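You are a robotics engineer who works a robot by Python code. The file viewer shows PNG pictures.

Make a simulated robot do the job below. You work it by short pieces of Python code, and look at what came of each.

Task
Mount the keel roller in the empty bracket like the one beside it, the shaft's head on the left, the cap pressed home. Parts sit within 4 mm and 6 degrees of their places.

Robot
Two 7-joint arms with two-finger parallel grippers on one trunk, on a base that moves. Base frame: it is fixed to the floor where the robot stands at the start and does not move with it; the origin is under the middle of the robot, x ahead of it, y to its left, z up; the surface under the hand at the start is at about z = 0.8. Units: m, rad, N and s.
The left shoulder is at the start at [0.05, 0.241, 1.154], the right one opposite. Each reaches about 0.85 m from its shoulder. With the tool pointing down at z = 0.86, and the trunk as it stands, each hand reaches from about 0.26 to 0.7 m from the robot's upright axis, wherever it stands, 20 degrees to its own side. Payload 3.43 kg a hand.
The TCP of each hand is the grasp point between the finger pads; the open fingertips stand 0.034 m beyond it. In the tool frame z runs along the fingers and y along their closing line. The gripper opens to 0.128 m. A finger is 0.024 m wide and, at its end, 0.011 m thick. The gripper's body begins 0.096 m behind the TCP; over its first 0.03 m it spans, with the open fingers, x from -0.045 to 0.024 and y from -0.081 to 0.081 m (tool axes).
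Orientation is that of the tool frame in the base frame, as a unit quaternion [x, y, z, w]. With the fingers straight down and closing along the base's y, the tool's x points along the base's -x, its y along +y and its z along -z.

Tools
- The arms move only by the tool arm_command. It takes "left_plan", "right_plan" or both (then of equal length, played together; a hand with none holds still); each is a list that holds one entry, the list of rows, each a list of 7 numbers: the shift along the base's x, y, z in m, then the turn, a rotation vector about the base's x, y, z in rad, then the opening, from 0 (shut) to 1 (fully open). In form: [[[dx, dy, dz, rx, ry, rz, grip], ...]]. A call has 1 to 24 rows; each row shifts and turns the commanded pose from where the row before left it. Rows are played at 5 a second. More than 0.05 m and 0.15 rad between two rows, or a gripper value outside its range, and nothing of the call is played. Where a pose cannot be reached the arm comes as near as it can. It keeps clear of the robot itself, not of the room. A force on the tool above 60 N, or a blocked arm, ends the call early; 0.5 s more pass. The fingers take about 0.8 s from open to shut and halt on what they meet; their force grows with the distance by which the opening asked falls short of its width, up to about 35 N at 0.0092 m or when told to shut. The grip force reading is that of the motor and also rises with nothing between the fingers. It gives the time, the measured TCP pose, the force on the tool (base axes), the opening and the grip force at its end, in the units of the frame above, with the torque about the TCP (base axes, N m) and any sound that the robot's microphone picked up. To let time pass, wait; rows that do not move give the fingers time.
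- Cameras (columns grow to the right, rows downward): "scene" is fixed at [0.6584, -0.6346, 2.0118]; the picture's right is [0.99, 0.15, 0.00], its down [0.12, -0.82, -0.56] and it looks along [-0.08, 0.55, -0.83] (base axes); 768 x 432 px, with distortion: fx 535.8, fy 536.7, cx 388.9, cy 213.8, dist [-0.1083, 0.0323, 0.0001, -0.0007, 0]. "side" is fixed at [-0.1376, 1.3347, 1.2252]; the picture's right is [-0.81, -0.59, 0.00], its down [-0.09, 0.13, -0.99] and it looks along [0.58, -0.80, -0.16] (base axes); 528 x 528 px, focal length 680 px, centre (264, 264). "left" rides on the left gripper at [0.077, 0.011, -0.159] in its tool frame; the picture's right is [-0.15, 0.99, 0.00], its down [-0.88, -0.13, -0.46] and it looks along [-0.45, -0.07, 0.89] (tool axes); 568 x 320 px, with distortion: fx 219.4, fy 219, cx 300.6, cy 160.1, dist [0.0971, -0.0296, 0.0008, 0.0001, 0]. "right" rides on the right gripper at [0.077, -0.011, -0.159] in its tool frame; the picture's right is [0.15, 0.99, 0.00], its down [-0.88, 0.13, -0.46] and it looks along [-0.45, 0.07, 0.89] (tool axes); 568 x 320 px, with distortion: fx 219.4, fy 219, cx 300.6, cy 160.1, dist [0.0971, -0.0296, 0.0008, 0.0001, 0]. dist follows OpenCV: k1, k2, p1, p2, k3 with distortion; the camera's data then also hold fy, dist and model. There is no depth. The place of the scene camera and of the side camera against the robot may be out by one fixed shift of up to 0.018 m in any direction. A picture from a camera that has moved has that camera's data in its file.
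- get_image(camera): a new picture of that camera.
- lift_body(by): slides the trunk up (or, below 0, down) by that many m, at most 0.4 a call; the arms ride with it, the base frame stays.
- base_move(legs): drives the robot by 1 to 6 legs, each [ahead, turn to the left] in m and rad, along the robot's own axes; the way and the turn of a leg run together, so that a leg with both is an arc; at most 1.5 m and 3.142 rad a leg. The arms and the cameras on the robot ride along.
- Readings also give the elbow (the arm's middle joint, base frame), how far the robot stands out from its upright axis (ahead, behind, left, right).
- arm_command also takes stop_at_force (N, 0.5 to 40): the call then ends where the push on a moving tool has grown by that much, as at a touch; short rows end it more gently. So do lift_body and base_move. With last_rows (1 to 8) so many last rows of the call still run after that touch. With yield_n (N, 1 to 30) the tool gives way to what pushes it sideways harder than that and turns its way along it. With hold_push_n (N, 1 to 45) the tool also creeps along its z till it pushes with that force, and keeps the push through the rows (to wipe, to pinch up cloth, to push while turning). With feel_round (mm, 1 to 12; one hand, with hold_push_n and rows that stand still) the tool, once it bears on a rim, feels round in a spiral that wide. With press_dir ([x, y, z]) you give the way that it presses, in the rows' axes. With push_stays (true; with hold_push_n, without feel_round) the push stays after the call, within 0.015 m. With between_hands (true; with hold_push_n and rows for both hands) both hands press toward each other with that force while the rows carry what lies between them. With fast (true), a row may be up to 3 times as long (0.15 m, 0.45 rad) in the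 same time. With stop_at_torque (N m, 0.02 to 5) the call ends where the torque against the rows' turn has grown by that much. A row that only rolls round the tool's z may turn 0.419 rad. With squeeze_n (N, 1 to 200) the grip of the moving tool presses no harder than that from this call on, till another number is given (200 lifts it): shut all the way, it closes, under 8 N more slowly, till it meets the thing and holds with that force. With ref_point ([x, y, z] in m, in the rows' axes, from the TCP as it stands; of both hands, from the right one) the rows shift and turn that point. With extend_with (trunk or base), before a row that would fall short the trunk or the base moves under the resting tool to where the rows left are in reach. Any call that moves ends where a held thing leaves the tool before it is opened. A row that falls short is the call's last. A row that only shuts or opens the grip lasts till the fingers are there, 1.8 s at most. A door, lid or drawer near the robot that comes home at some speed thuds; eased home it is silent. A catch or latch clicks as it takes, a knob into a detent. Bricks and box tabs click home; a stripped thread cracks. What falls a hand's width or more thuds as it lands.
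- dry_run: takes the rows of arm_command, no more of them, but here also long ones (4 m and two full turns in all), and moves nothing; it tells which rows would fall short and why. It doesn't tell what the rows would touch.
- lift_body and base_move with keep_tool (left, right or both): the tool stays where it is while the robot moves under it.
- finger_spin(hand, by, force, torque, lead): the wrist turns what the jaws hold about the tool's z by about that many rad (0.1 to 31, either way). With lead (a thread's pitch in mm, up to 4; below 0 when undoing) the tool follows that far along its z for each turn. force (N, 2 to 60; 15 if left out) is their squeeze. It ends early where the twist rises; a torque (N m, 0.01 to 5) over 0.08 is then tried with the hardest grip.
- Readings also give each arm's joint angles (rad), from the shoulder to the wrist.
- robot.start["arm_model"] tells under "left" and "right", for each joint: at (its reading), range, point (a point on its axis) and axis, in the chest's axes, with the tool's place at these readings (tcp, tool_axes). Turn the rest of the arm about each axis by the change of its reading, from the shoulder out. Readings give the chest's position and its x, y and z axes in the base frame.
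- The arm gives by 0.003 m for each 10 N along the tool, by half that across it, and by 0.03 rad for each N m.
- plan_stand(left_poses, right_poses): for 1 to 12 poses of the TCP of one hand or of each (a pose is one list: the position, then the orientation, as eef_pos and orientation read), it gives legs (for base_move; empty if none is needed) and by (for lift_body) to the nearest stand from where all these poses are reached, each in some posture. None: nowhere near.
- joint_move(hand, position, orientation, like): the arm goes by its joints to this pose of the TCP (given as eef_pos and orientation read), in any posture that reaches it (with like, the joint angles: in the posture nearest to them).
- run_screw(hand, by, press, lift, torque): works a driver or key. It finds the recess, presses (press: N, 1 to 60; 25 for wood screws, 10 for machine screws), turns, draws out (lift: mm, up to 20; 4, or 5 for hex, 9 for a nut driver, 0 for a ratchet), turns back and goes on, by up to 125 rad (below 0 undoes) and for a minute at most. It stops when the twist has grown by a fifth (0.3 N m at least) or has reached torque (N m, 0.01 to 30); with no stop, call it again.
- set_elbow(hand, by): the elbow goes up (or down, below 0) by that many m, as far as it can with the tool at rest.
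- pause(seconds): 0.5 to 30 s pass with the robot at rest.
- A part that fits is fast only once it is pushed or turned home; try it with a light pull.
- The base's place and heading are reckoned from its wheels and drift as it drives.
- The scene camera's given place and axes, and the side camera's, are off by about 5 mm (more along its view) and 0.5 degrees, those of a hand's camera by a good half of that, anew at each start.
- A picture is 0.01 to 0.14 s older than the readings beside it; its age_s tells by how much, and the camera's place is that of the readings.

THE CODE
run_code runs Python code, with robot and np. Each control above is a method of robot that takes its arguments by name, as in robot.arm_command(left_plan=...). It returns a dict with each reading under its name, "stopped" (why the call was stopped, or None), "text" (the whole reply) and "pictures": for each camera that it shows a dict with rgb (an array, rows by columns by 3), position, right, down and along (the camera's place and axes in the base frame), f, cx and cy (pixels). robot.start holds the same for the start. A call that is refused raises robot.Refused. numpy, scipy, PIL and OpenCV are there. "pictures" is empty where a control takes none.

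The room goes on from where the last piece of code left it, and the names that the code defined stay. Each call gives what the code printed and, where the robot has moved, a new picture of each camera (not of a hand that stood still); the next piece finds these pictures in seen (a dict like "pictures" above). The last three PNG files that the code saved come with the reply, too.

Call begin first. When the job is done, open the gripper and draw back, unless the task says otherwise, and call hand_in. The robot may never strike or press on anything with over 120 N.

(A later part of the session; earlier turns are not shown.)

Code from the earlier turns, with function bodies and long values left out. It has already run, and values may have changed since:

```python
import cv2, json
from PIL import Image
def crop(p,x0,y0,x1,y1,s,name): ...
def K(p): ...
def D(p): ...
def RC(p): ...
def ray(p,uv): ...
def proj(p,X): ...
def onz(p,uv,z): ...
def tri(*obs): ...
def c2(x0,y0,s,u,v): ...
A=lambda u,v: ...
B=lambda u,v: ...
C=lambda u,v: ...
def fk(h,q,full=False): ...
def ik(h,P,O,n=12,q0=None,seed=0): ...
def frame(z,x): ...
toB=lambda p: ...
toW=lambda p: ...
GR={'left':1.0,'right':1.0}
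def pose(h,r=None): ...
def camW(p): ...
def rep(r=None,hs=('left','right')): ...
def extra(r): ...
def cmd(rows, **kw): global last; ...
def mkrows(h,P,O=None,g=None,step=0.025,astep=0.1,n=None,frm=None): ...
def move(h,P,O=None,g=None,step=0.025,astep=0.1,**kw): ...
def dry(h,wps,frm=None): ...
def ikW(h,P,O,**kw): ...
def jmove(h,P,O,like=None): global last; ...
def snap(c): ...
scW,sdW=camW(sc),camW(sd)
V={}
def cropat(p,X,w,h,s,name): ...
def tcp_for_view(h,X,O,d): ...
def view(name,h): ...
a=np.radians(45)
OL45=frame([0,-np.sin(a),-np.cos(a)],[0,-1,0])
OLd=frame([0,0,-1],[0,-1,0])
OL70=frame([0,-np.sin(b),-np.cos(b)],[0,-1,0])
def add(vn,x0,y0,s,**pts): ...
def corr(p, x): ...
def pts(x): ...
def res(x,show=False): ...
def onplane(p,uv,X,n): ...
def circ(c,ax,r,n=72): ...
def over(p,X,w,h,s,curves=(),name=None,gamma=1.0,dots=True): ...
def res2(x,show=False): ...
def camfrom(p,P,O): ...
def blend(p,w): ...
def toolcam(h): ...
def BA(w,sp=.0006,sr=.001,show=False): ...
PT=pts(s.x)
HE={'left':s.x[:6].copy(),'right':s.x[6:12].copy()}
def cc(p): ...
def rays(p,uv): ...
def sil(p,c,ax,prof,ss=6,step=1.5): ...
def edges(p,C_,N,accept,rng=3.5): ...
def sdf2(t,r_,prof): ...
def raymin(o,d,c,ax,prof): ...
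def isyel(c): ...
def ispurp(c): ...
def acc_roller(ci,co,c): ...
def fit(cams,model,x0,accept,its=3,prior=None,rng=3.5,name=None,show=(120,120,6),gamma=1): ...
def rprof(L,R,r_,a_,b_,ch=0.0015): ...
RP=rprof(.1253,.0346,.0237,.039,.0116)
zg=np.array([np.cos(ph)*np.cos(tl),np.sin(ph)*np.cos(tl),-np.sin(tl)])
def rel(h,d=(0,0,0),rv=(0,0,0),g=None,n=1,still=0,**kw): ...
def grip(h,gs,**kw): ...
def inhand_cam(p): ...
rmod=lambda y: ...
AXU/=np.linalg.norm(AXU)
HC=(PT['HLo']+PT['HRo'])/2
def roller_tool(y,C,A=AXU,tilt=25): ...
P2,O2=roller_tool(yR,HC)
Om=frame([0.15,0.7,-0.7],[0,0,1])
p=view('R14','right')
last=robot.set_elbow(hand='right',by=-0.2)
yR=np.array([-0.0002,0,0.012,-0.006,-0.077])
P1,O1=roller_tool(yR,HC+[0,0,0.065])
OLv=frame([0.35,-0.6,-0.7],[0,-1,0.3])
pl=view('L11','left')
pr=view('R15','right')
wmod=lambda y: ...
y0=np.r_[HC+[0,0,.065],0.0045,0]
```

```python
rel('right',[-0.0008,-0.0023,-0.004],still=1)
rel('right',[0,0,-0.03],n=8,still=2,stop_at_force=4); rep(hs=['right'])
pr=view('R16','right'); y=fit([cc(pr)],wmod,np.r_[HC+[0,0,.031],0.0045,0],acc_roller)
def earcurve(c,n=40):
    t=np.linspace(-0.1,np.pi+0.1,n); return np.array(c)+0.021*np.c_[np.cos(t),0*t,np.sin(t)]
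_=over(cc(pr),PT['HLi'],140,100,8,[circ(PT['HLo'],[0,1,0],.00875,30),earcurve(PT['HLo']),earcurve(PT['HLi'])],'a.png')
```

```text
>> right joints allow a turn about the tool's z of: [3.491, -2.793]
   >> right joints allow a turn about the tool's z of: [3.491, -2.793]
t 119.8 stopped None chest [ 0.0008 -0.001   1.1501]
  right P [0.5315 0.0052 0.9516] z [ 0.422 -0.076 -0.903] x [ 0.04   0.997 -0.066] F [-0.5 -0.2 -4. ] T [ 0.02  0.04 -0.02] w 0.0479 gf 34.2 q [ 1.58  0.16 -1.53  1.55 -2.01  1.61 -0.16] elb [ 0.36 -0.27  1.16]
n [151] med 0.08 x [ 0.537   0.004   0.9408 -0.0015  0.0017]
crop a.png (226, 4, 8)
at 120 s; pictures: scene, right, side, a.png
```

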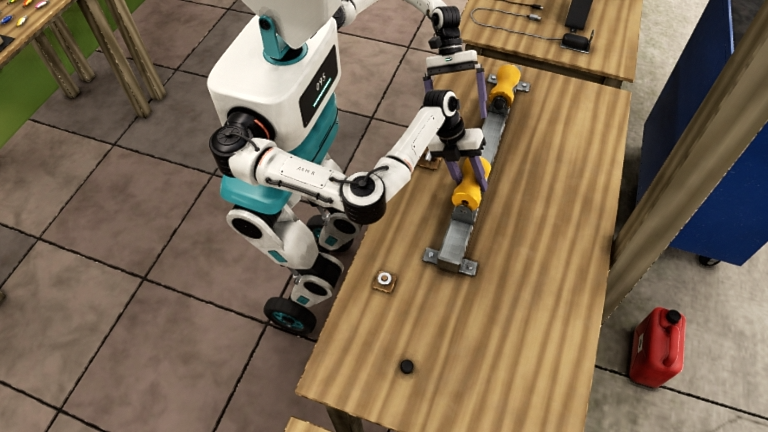

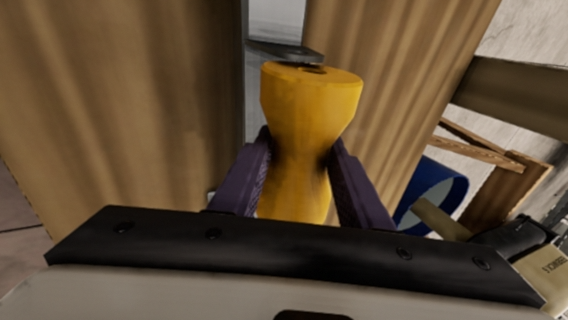

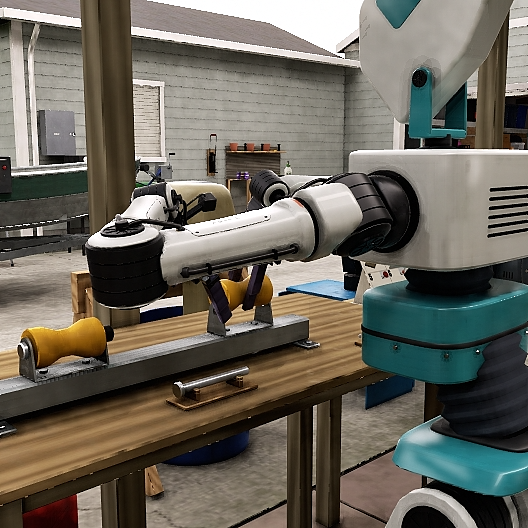

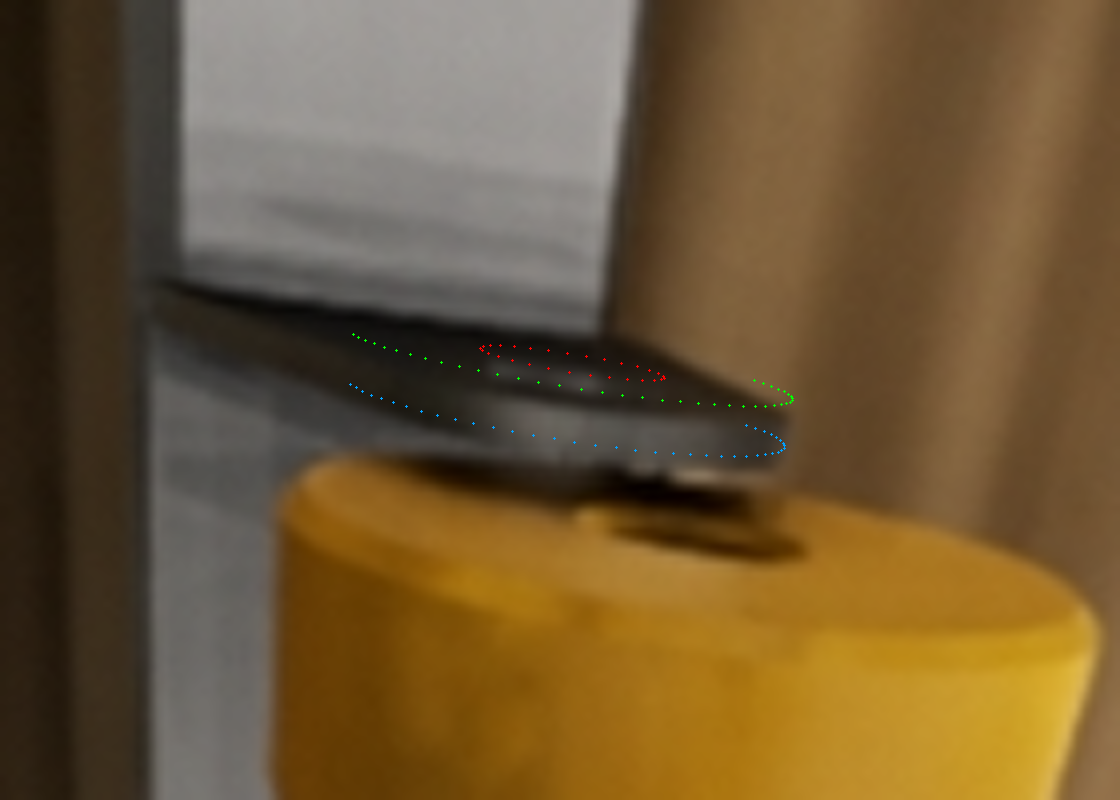

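```python
rel('right',[0.0003,0,-0.0305],n=8,still=2,stop_at_force=4); rep(hs=['right'])
pr=view('R17','right'); y=fit([cc(pr)],wmod,np.r_[HC,0.0045,0],acc_roller)
P,O=pose('right'); print('by tcp',P+O@yR[:3],O@[1,yR[3],yR[4]])
move('left',[0.52,0.20,1.0],OL45)
move('left',[0.538,0.18,0.97],OL70); rel('left',still=1); rep(hs=['left'])
pl=view('L12','left')
y=fit([cc(pl),cc(pr)],wmod,y,acc_roller,name='a.png',show=(160,200,4))
_=over(cc(pl),PT['HLo'],70,70,14,[circ(PT['HLo'],[0,1,0],.00875,30),earcurve(PT['HLo'])],'b.png',gamma=0.6)
```

```text
>> right joints allow a turn about the tool's z of: [3.665, -2.967]
t 122.0 stopped None chest [ 0.0008 -0.001   1.1501]
  right P [0.5315 0.0053 0.921 ] z [ 0.422 -0.076 -0.903] x [ 0.04   0.997 -0.066] F [-0.3  0.1 -3.6] T [-0.    0.02 -0.03] w 0.0479 gf 34.0 q [ 1.53  0.16 -1.57  1.55 -2.05  1.56 -0.14] elb [ 0.36 -0.27  1.14]
n [123] med 0.08 x [ 0.5366  0.0037  0.91   -0.0019  0.0068]
by tcp [0.5366 0.0042 0.9102] [0.0018 1.003  0.0014]
   >> left joints allow a turn about the tool's z of: [1.92, -4.189]
   >> left joints allow a turn about the tool's z of: [1.745, -4.712]
   >> left joints allow a turn about the tool's z of: [1.745, -4.712]
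t 125.3 stopped None chest [ 0.0019 -0.001   1.1541]
  left P [0.5382 0.1816 0.9678] z [-0.    -0.94  -0.342] x [-0.001 -0.342  0.94 ] F [-0.1 -0.3 -0.2] T [-0.01 -0.01 -0.01] w 0.1277 gf 0.1 q [ 0.92  0.78 -0.77  1.21 -0.9   1.41 -1.4 ] elb [0.24 0.45 1.03]
n [66, 124] med 0.15 x [ 0.5368  0.0036  0.9098 -0.0035  0.0082]
crop b.png (269, 91, 14)
at 125 s; pictures: scene, right, left, side, a.png, b.png
```

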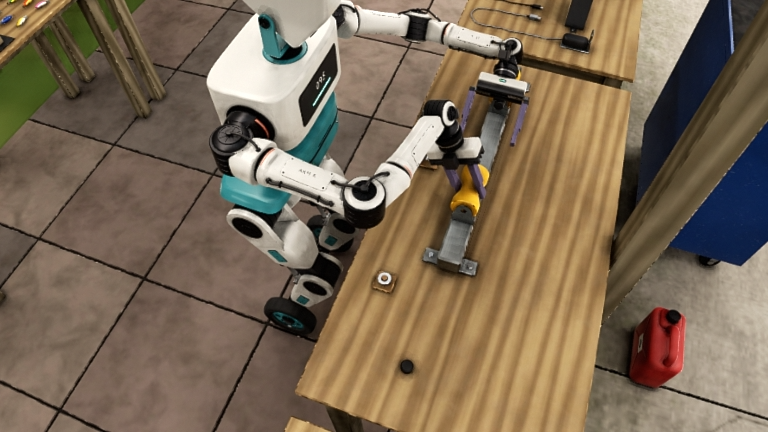

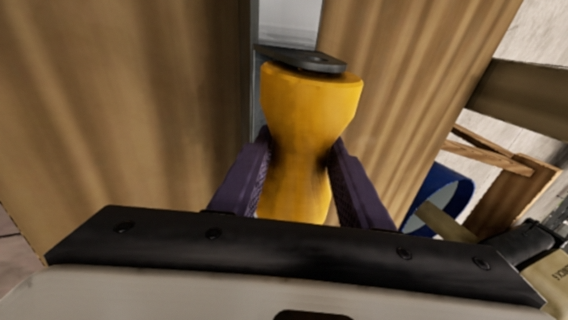

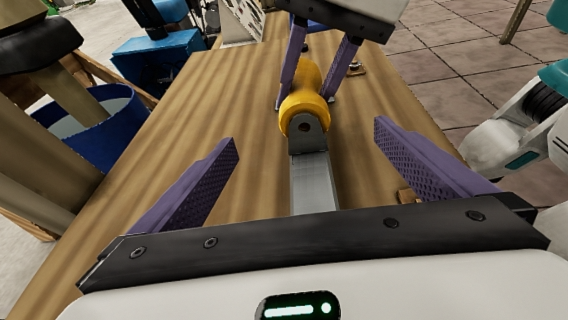

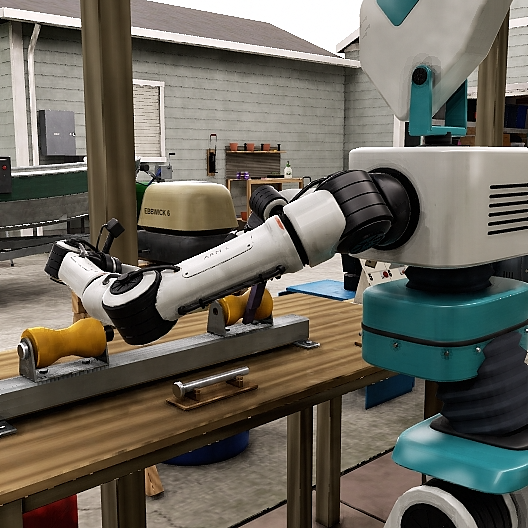

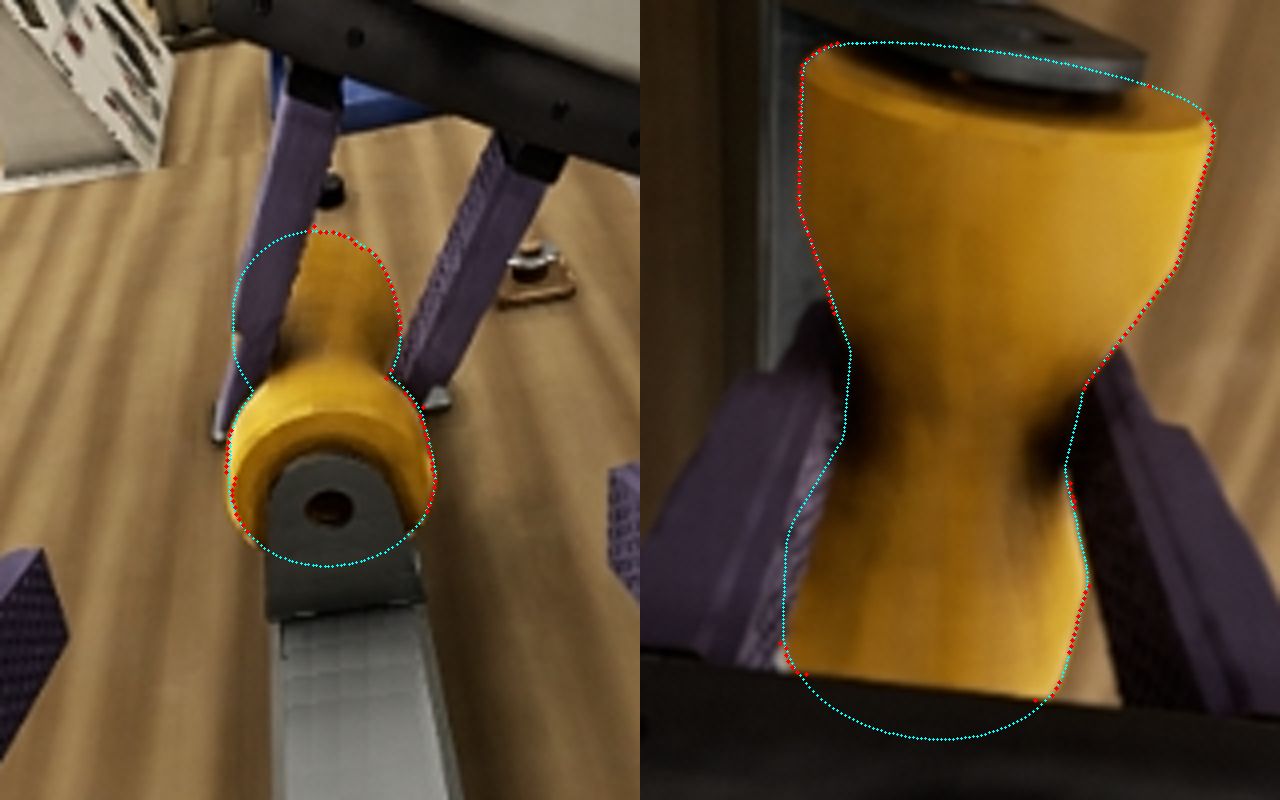

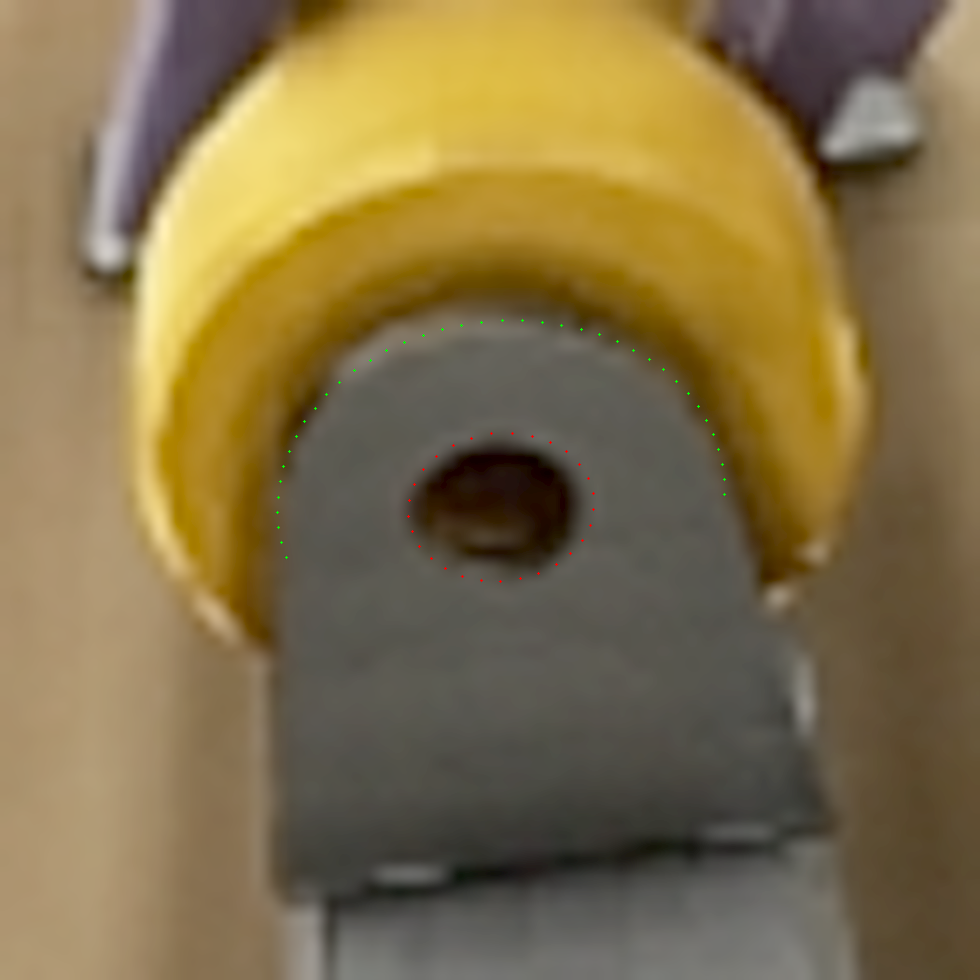

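```python
move('left',[0.50,0.23,1.0],OL45)
move('left',[0.39,0.25,0.95],OLd); rel('left',still=1); rep()
pl=view('L13','left')
d2=snap('side')
HLm=(PT['HLo']+PT['HLi'])/2; HRm=(PT['HRo']+PT['HRi'])/2
ims=[over(sdW,(HLm+HRm)/2,90,60,10,[[HLm],[HRm]]),over(d2,(HLm+HRm)/2,90,60,10,[[HLm],[HRm]])]
Image.fromarray(np.vstack(ims)).save('a.png')
print(proj(sdW,[HLm,HRm]),C(178,258),C(416,211))
```

```text
>> left joints allow a turn about the tool's z of: [1.92, -4.189]
   >> left joints allow a turn about the tool's z of: [2.443, -3.491]
   >> left joints allow a turn about the tool's z of: [2.443, -3.491]
t 129.3 stopped None chest [ 0.002  -0.0009  1.1541]
  left P [0.3917 0.2492 0.9511] z [-0.004  0.001 -1.   ] x [ 0.002 -1.    -0.001] F [-0.3  0.4  0.6] T [-0.02  0.01 -0.02] w 0.1277 gf 0.1 q [ 1.27  0.98 -1.1   2.08 -1.61  1.84 -0.52] elb [0.23 0.49 1.11]
  right P [0.5318 0.005  0.9211] z [ 0.422 -0.076 -0.903] x [ 0.04   0.997 -0.066] F [-0.2  0.3 -3.8] T [-0.03  0.03  0.01] w 0.0479 gf 34.3 q [ 1.52  0.16 -1.57  1.55 -2.06  1.57 -0.14] elb [ 0.36 -0.27  1.14]
crop None (196, 274, 10)
crop None (196, 274, 10)
[[216.7314 309.4572]
 [264.2717 300.2628]] (215.2, 311.2) (262.8, 301.8)
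at 129 s; pictures: scene, left, side, a.png
```

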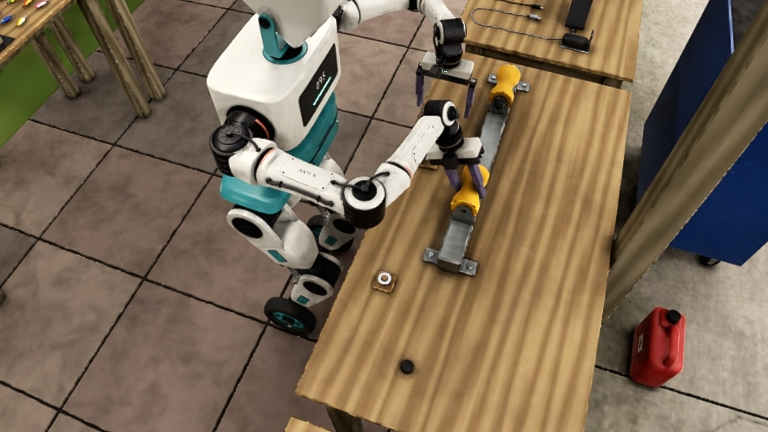

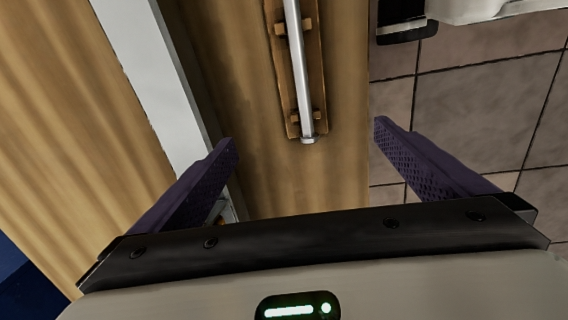

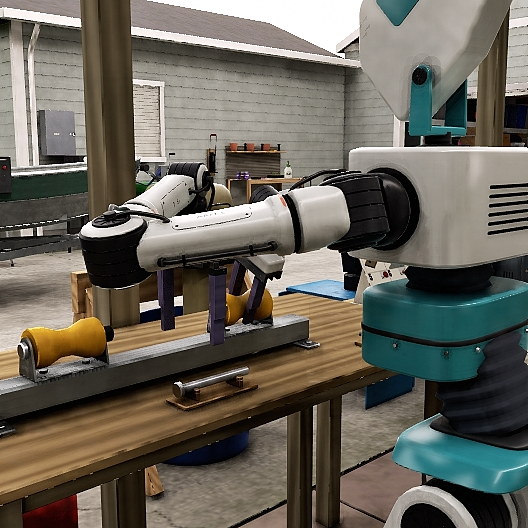

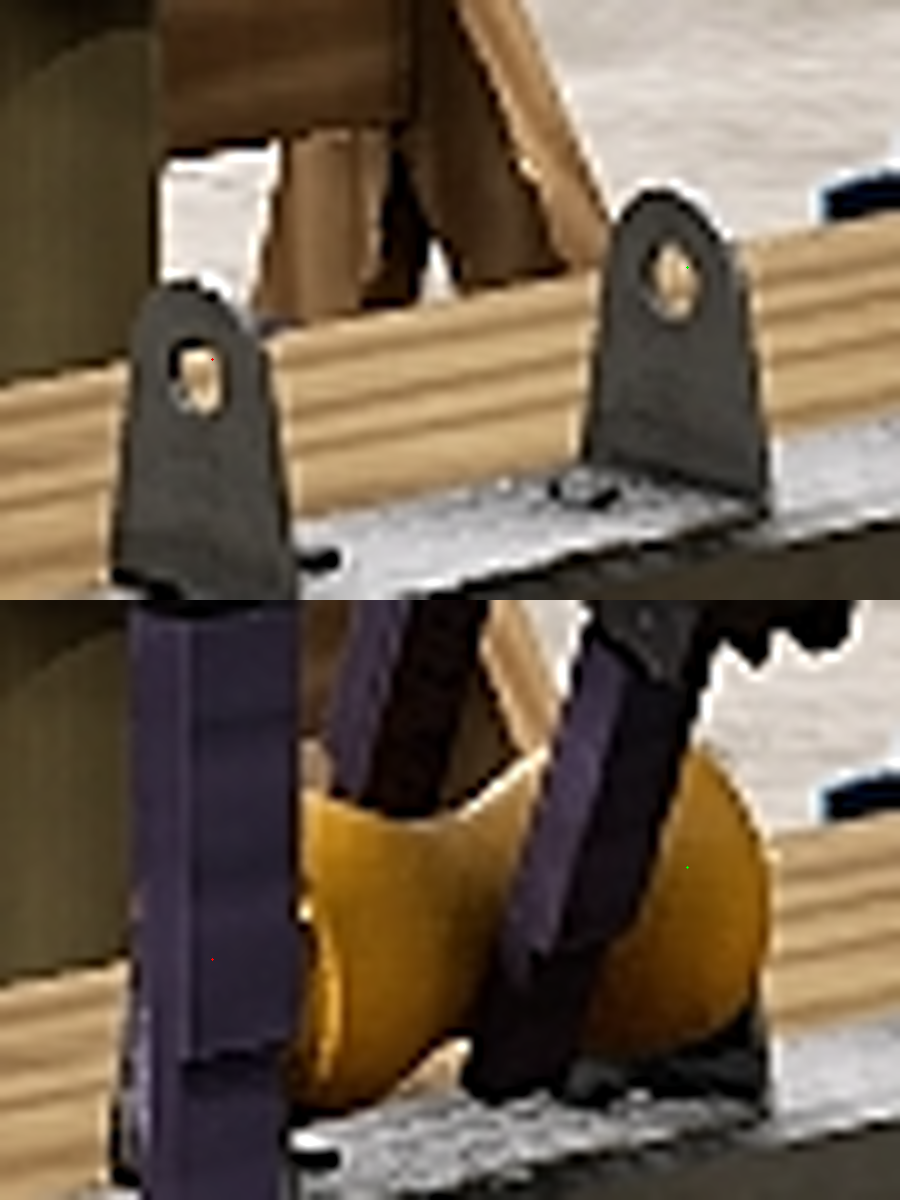

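```python
def sprof(L,r_=0.008,R=0.014,hh=0.006): return [(-L/2,r_-0.001),(-L/2+0.001,r_),(L/2,r_),(L/2+1e-4,R),(L/2+hh,R)]
def sat(c): return (c.max()-c.min())/(c.max()+1)
def acc_steel(ci,co,c): return sat(ci)<0.25 and ci.mean()>60 and sat(co)>0.3 and not ispurp(co) and np.linalg.norm(ci-co)>30
cams=[cc(V[k]) for k in('L5','L6','L10','L13')]
xs=fit(cams,lambda y:(y[:3],[y[3],1,y[4]],sprof(y[5],y[6])),[0.388,0.204,0.83,0,0,0.16,0.008],acc_steel,its=4,name='a.png',show=(150,150,3))
xs2=fit([cc(V['L6']),cc(V['L10']),cc(V['R12']),cc(V['R11'])],lambda y:(y[:3],[y[3],1,y[4]],sprof(y[5],y[6])),xs,acc_steel,its=3,name='b.png',show=(150,150,3))
```

```text
n [92, 103, 113, 99] med 0.2 x [0.3889 0.2023 0.8358 0.0005 0.001  0.1517 0.0059]
n [105, 99, 29, 25] med 0.16 x [ 0.3891  0.2025  0.8351  0.0051 -0.0147  0.1514  0.0058]
at 129 s; pictures: a.png, b.png
```

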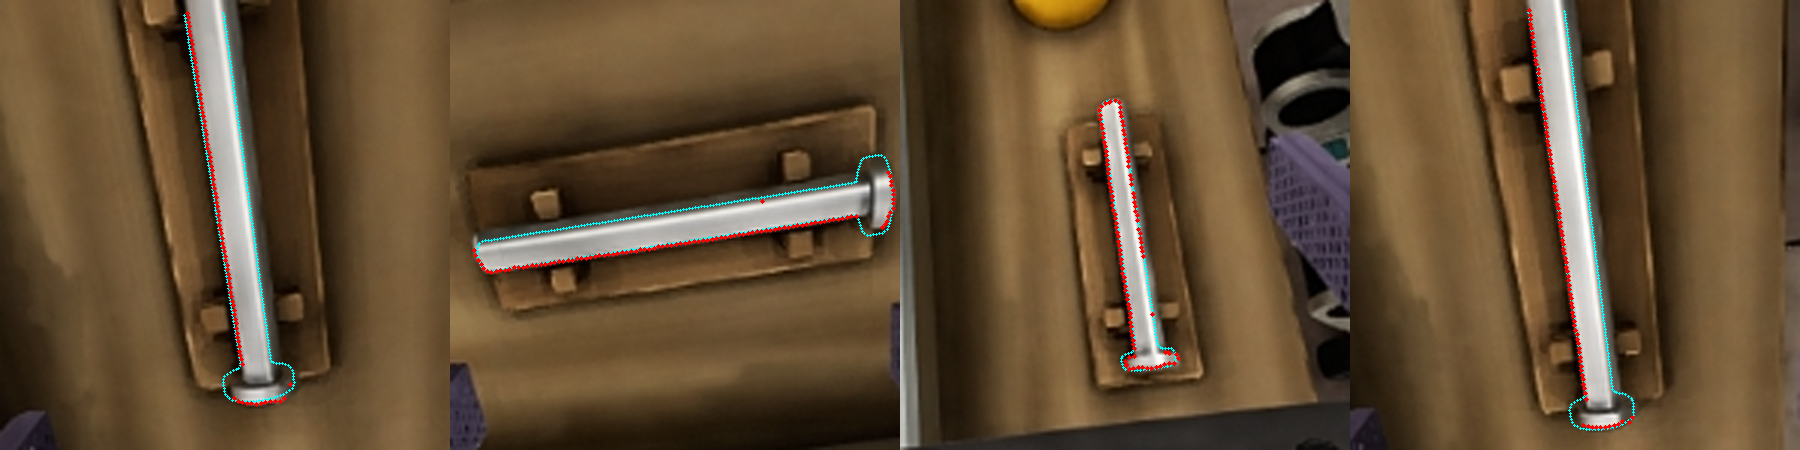

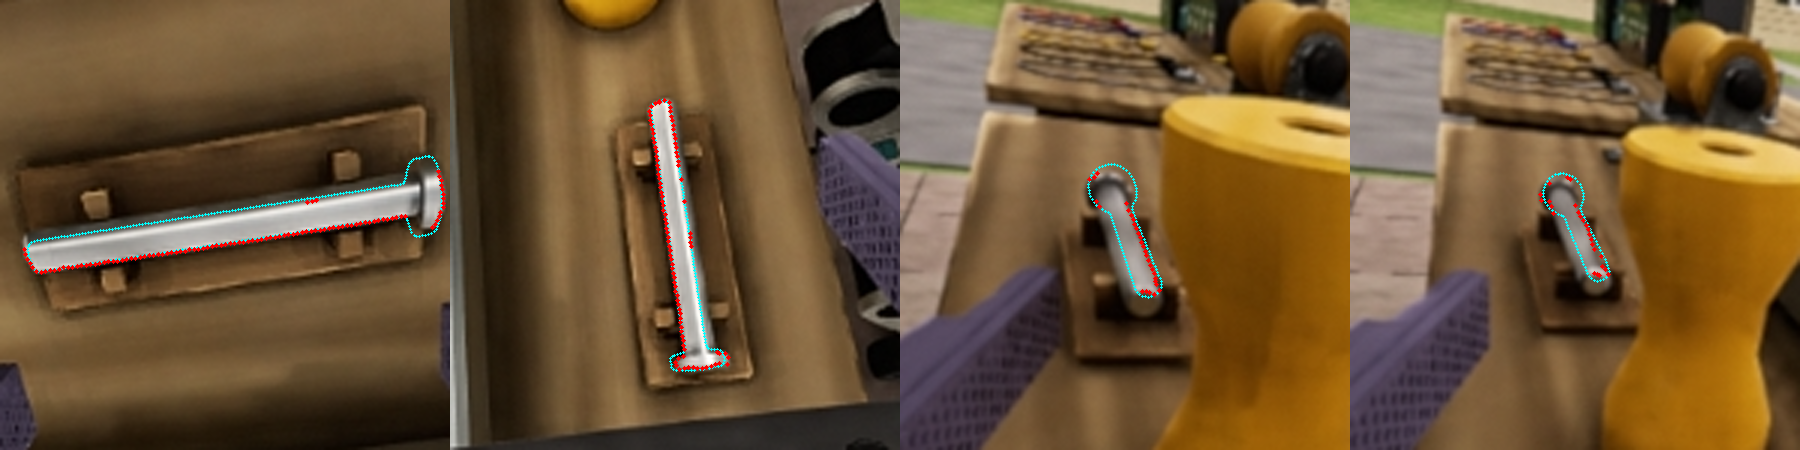

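```python
def ovs(p,c,ax,prof,X,w,h,s,gamma=0.6):
    u,v=proj(p,X)[0]; H,W=p['rgb'].shape[:2]; x0_=int(np.clip(u-w/2,0,W-w)); y0_=int(np.clip(v-h/2,0,H-h))
    im=cv2.resize(np.ascontiguousarray(p['rgb'][y0_:y0_+h,x0_:x0_+w]),None,fx=s,fy=s,interpolation=cv2.INTER_CUBIC)
    im=(255*(im/255.)**gamma).astype(np.uint8)
    for q in sil(p,c,ax,prof,step=2)[0]: cv2.circle(im,tuple(int(round(a_)) for a_ in (q-[x0_,y0_]+.5)*s-.5),1,(255,0,0),-1)
    print('crop',(x0_,y0_,s)); return im
SC=np.array([0.3875,0.2035,0.8305]); SP=sprof(0.159)
Image.fromarray(np.hstack([ovs(cc(V[k]),SC,AXU,SP,SC,60,60,12) for k in('R11','R12')])).save('a.png')
Image.fromarray(ovs(cc(V['L6']),SC,AXU,SP,SC,160,60,10)).save('b.png')
Image.fromarray(np.hstack([ovs(cc(V[k]),SC,AXU,SP,SC,70,150,7) for k in('L5','L10','L13')])).save('c.png')
```

```text
crop (226, 75, 12)
crop (219, 77, 12)
crop (220, 59, 10)
crop (258, 0, 7)
crop (292, 71, 7)
crop (264, 0, 7)
at 129 s; pictures: a.png, b.png, c.png
```

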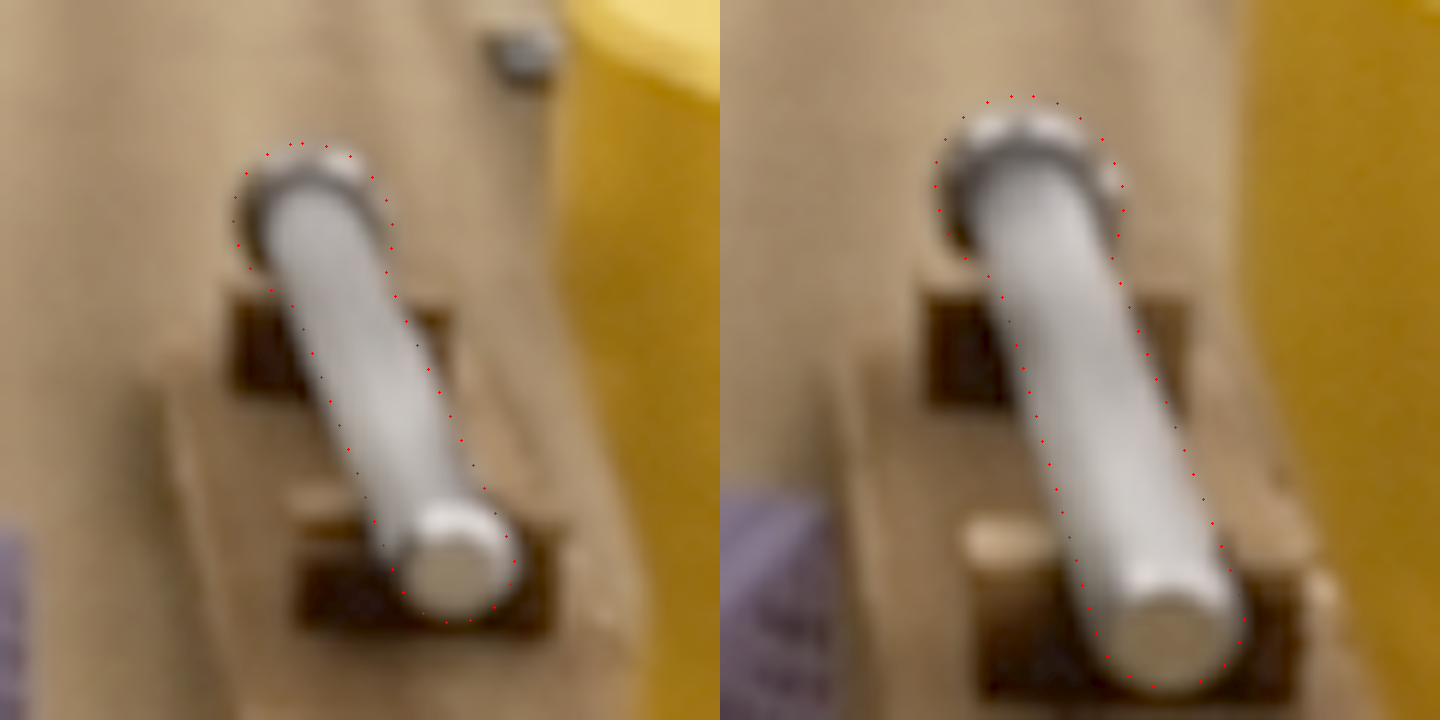

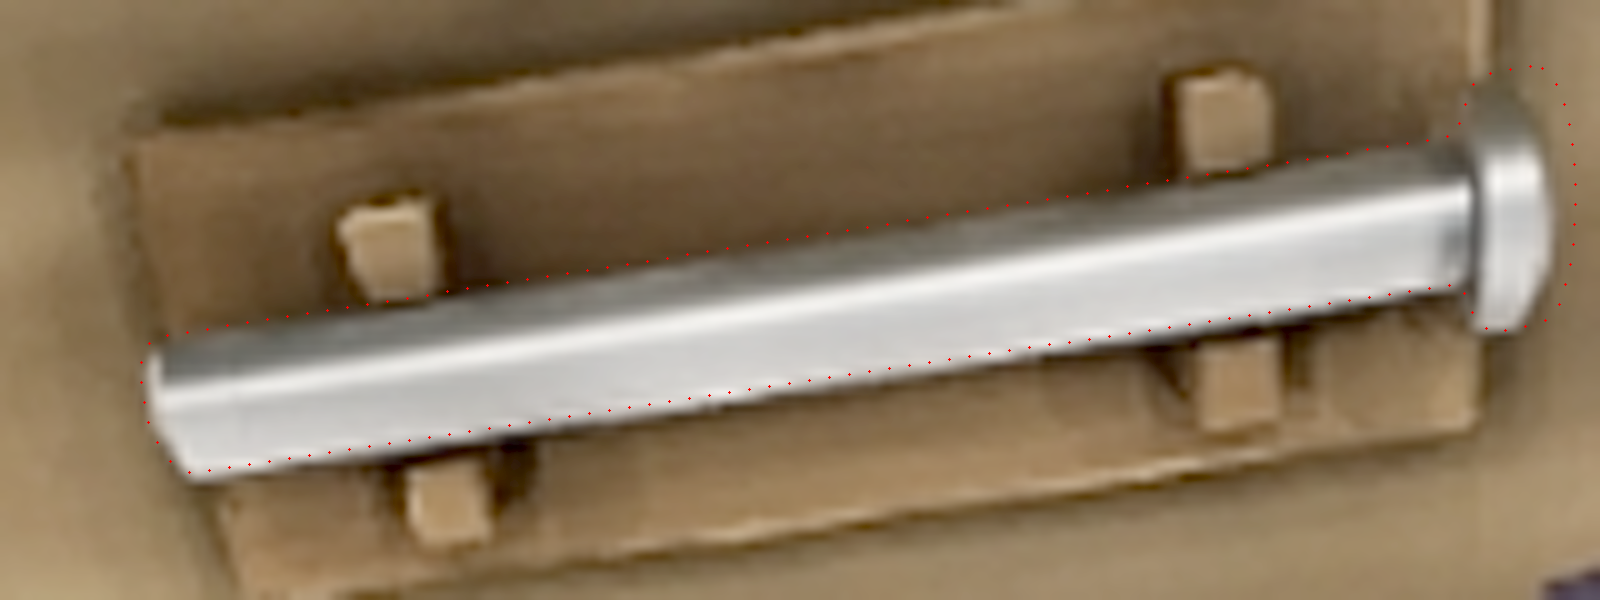

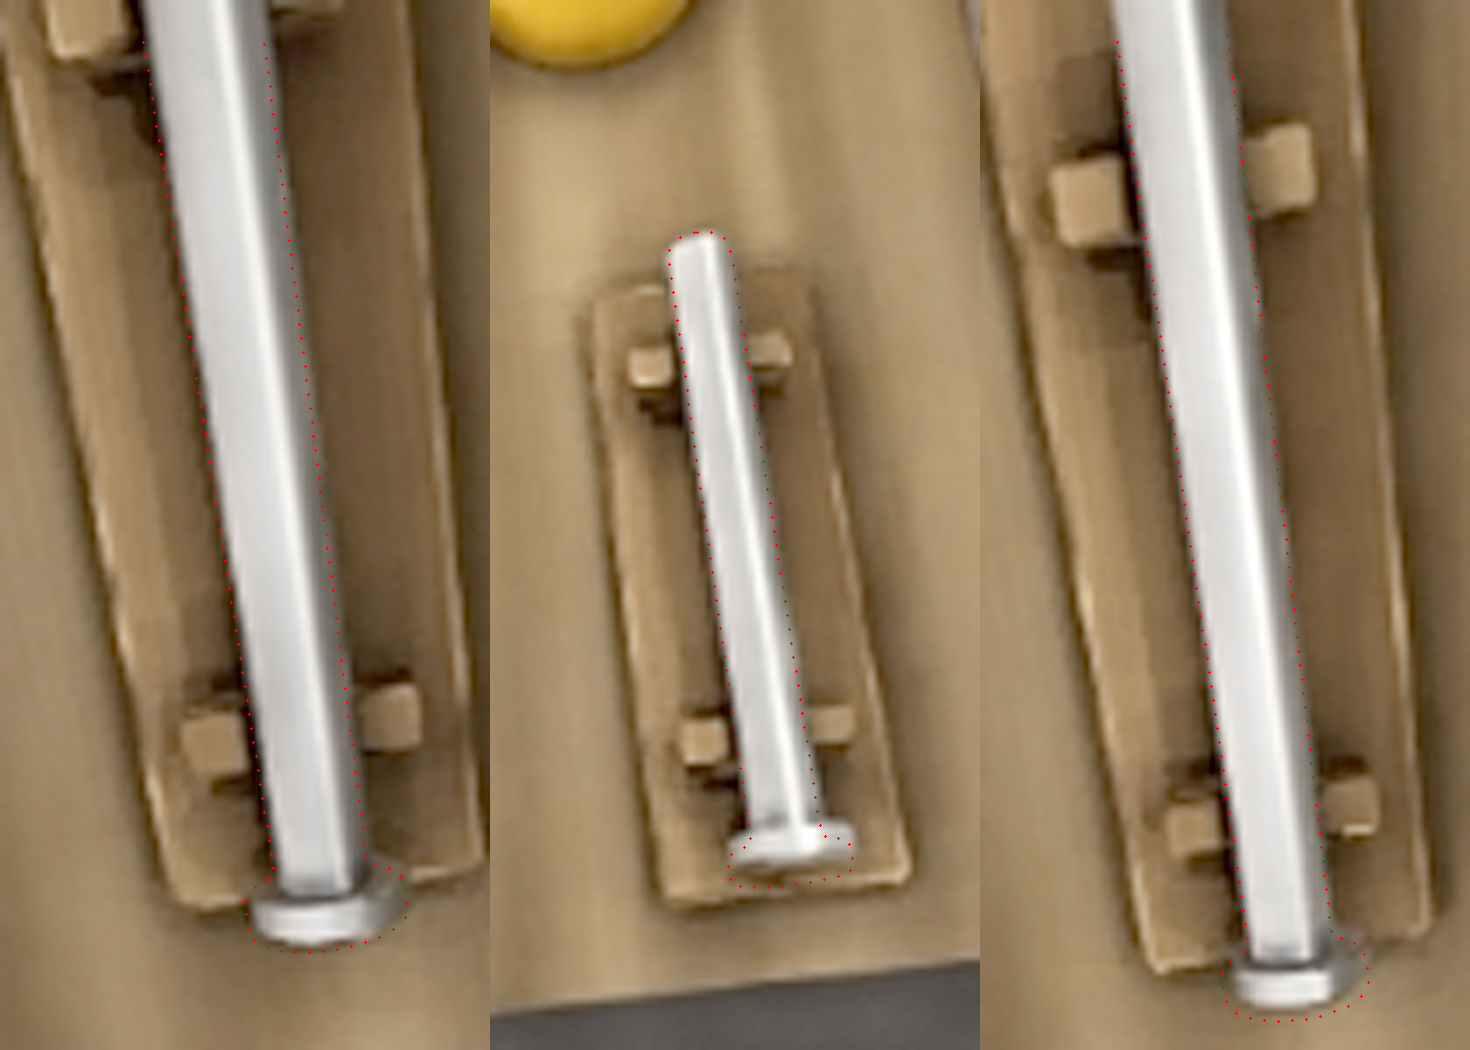

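```python
SP=sprof(0.157,0.008,0.013,0.0055); SC=np.array([0.3878,0.203,0.831])
OS=frame(-np.sin(a)*AXU+[0,0,-np.cos(a)],-AXU)
GP=np.array([0.3879,0.228,0.831]); PS=GP-0.018*OS[:,2]
move('left',PS+[0,0.01,0.09],OS,g=0.45); move('left',PS+[0,0,0.035],OS,step=0.012); rel('left',still=1); rep()
pl=view('L14','left'); d2=snap('side')
Image.fromarray(ovs(cc(pl),SC,AXU,SP,SC,140,170,6)).save('a.png')
sdC=dict(sdW); sdC['cx']-=1.5; sdC['cy']+=1.65
def sideC(d): q=dict(sdC); q['rgb']=d['rgb']; return q
def acc_roller2(ci,co,c): return ci[0]>50 and ci[2]<0.4*ci[0] and ci[1]>0.45*ci[0] and np.linalg.norm(ci-co)>30 and not ispurp(co) and co.mean()>45
yy=fit([sideC(d2)],lambda y:([y[0],0.0045,y[1]],[0.002,1,y[2]],RP),[0.537,0.910,0],acc_roller2,rng=2.5,name='b.png',show=(90,60,12))
```

```text
>> left joints allow a turn about the tool's z of: [1.745, -4.189]
   >> left joints allow a turn about the tool's z of: [1.745, -4.363]
   >> left joints allow a turn about the tool's z of: [1.745, -4.363]
t 134.2 stopped None chest [ 0.002  -0.0009  1.1541]
  left P [0.3883 0.2416 0.8826] z [-0.005 -0.709 -0.705] x [-0.008 -0.705  0.709] F [ 0.7 -0.1 -0.3] T [0. 0. 0.] w 0.0575 gf 0.0 q [ 0.76  1.32 -0.98  1.88 -1.05  1.12 -1.3 ] elb [0.12 0.53 1.09]
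  right P [0.5318 0.0049 0.9211] z [ 0.422 -0.076 -0.903] x [ 0.04   0.997 -0.066] F [ 0.1  0.  -3. ] T [ 0.07 -0.02  0.02] w 0.0479 gf 33.8 q [ 1.52  0.16 -1.57  1.55 -2.06  1.57 -0.14] elb [ 0.36 -0.27  1.14]
crop (233, 51, 6)
n [39] med 0.21 x [ 0.5346  0.9109 -0.0065]
at 134 s; pictures: scene, left, side, a.png, b.png
```

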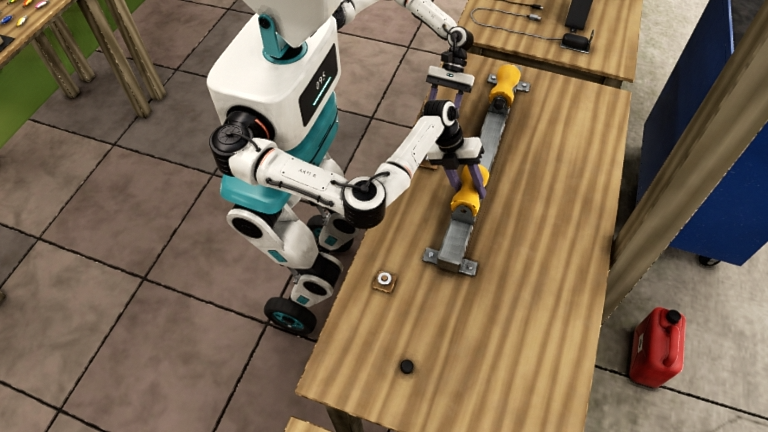

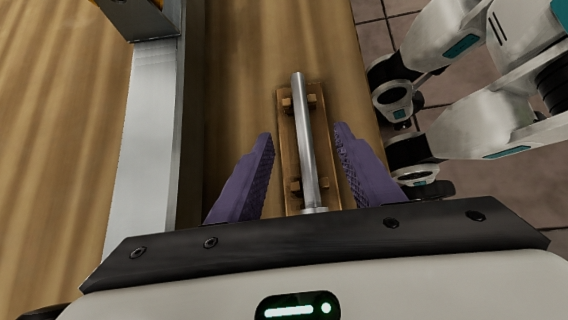

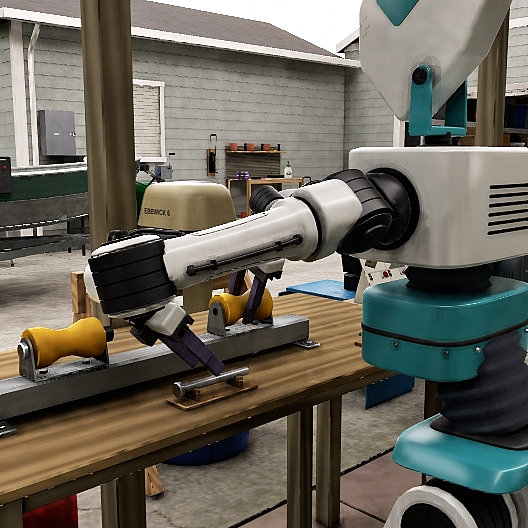

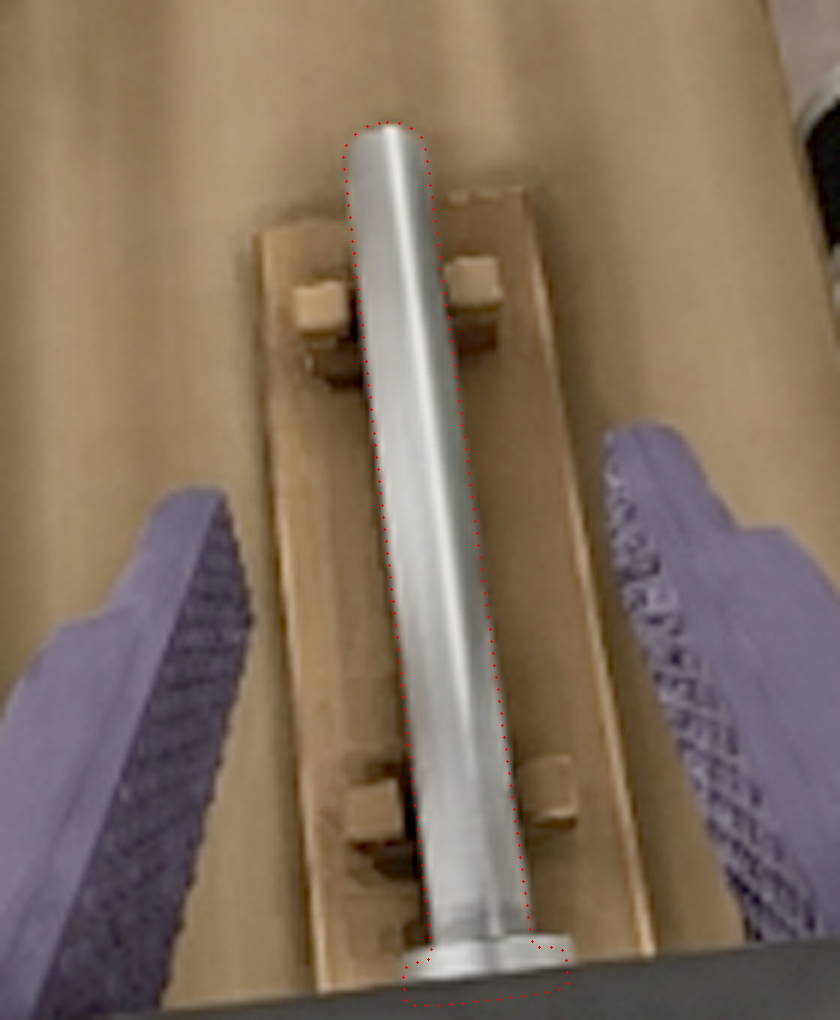

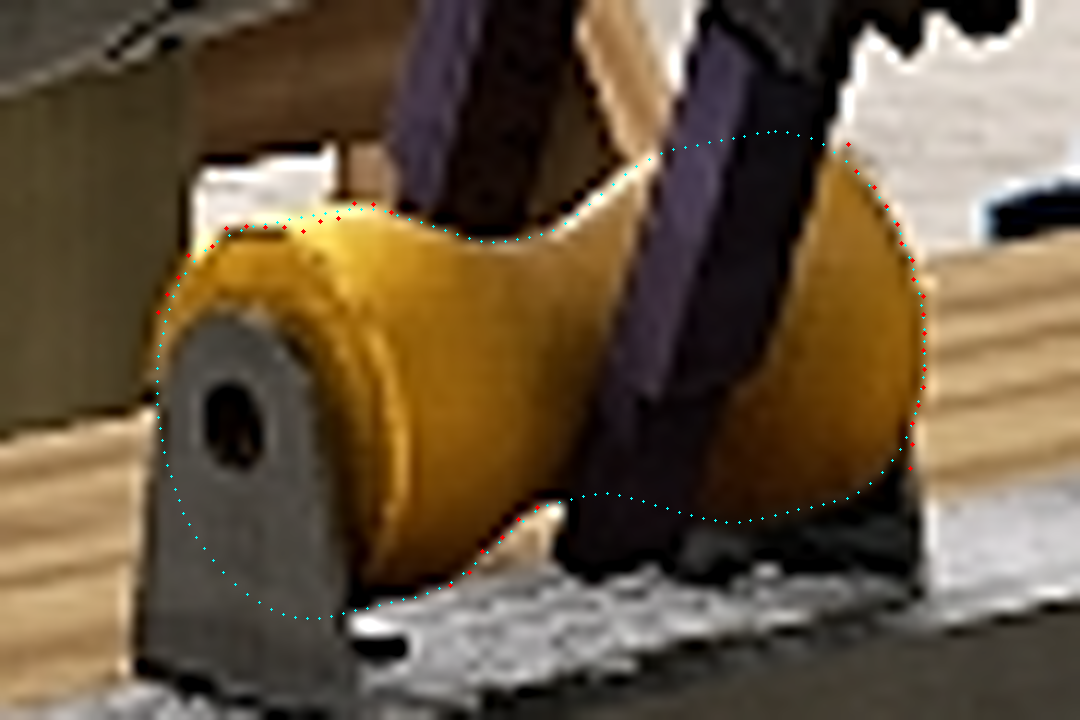

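```python
q=cc(pl); print(q['P'],PS)
d=PS-q['P']; rel('left',d,n=8,still=2,stop_at_force=4); rep(hs=['left'])
if not last['stopped']:
    grip('left',[0.3,0.2,0.15,0.11,0,0,0]); rep(hs=['left'])
    pg=view('L15','left')
    rel('left',[0,0,0.03],n=5,still=3); rep(hs=['left'])
    pl=view('L16','left')
    q=cc(pg); s_c=q['O'].T@(SC-q['P']); s_a=q['O'].T@AXU; print(s_c,s_a)
    Image.fromarray(np.hstack([ovs(inhand_cam(k),s_c,s_a,SP,s_c,100,170,6) for k in (pg,pl)])).save('a.png')
```

```text
[0.3878 0.2416 0.8827] [0.388  0.2407 0.8437]
   >> left joints allow a turn about the tool's z of: [1.571, -4.363]
t 136.4 stopped None chest [ 0.002  -0.0009  1.1541]
  left P [0.3879 0.2425 0.8411] z [-0.007 -0.707 -0.707] x [-0.008 -0.707  0.708] F [-1.2  0.3 -0.9] T [-0.    0.01  0.  ] w 0.0575 gf 0.1 q [ 0.69  1.28 -1.01  1.83 -1.08  1.06 -1.37] elb [0.12 0.53 1.08]
   >> left joints allow a turn about the tool's z of: [1.571, -4.363]
t 138.8 stopped None chest [ 0.002  -0.001   1.1541]
  left P [0.3887 0.2421 0.8413] z [-0.003 -0.708 -0.706] x [-0.004 -0.706  0.708] F [ 0.7 -1.3  0. ] T [-0.15  0.01  0.06] w 0.0152 gf 34.5 q [ 0.69  1.28 -1.01  1.82 -1.08  1.06 -1.37] elb [0.12 0.53 1.08]
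   >> left joints allow a turn about the tool's z of: [1.745, -4.363]
t 140.7 stopped None chest [ 0.0013 -0.0011  1.1503]
  left P [0.388  0.2405 0.8712] z [-0.003 -0.706 -0.708] x [-0.002 -0.708  0.706] F [-0.7 -0.7 -2.5] T [0.1  0.04 0.  ] w 0.0152 gf 35.2 q [ 0.77  1.32 -1.02  1.88 -1.05  1.1  -1.31] elb [0.12 0.54 1.09]
[ 0.0207 -0.0004  0.0355] [-0.7061 -0.0005 -0.7082]
crop (249, 31, 6)
crop (249, 31, 6)
at 141 s; pictures: scene, left, side, a.png
```

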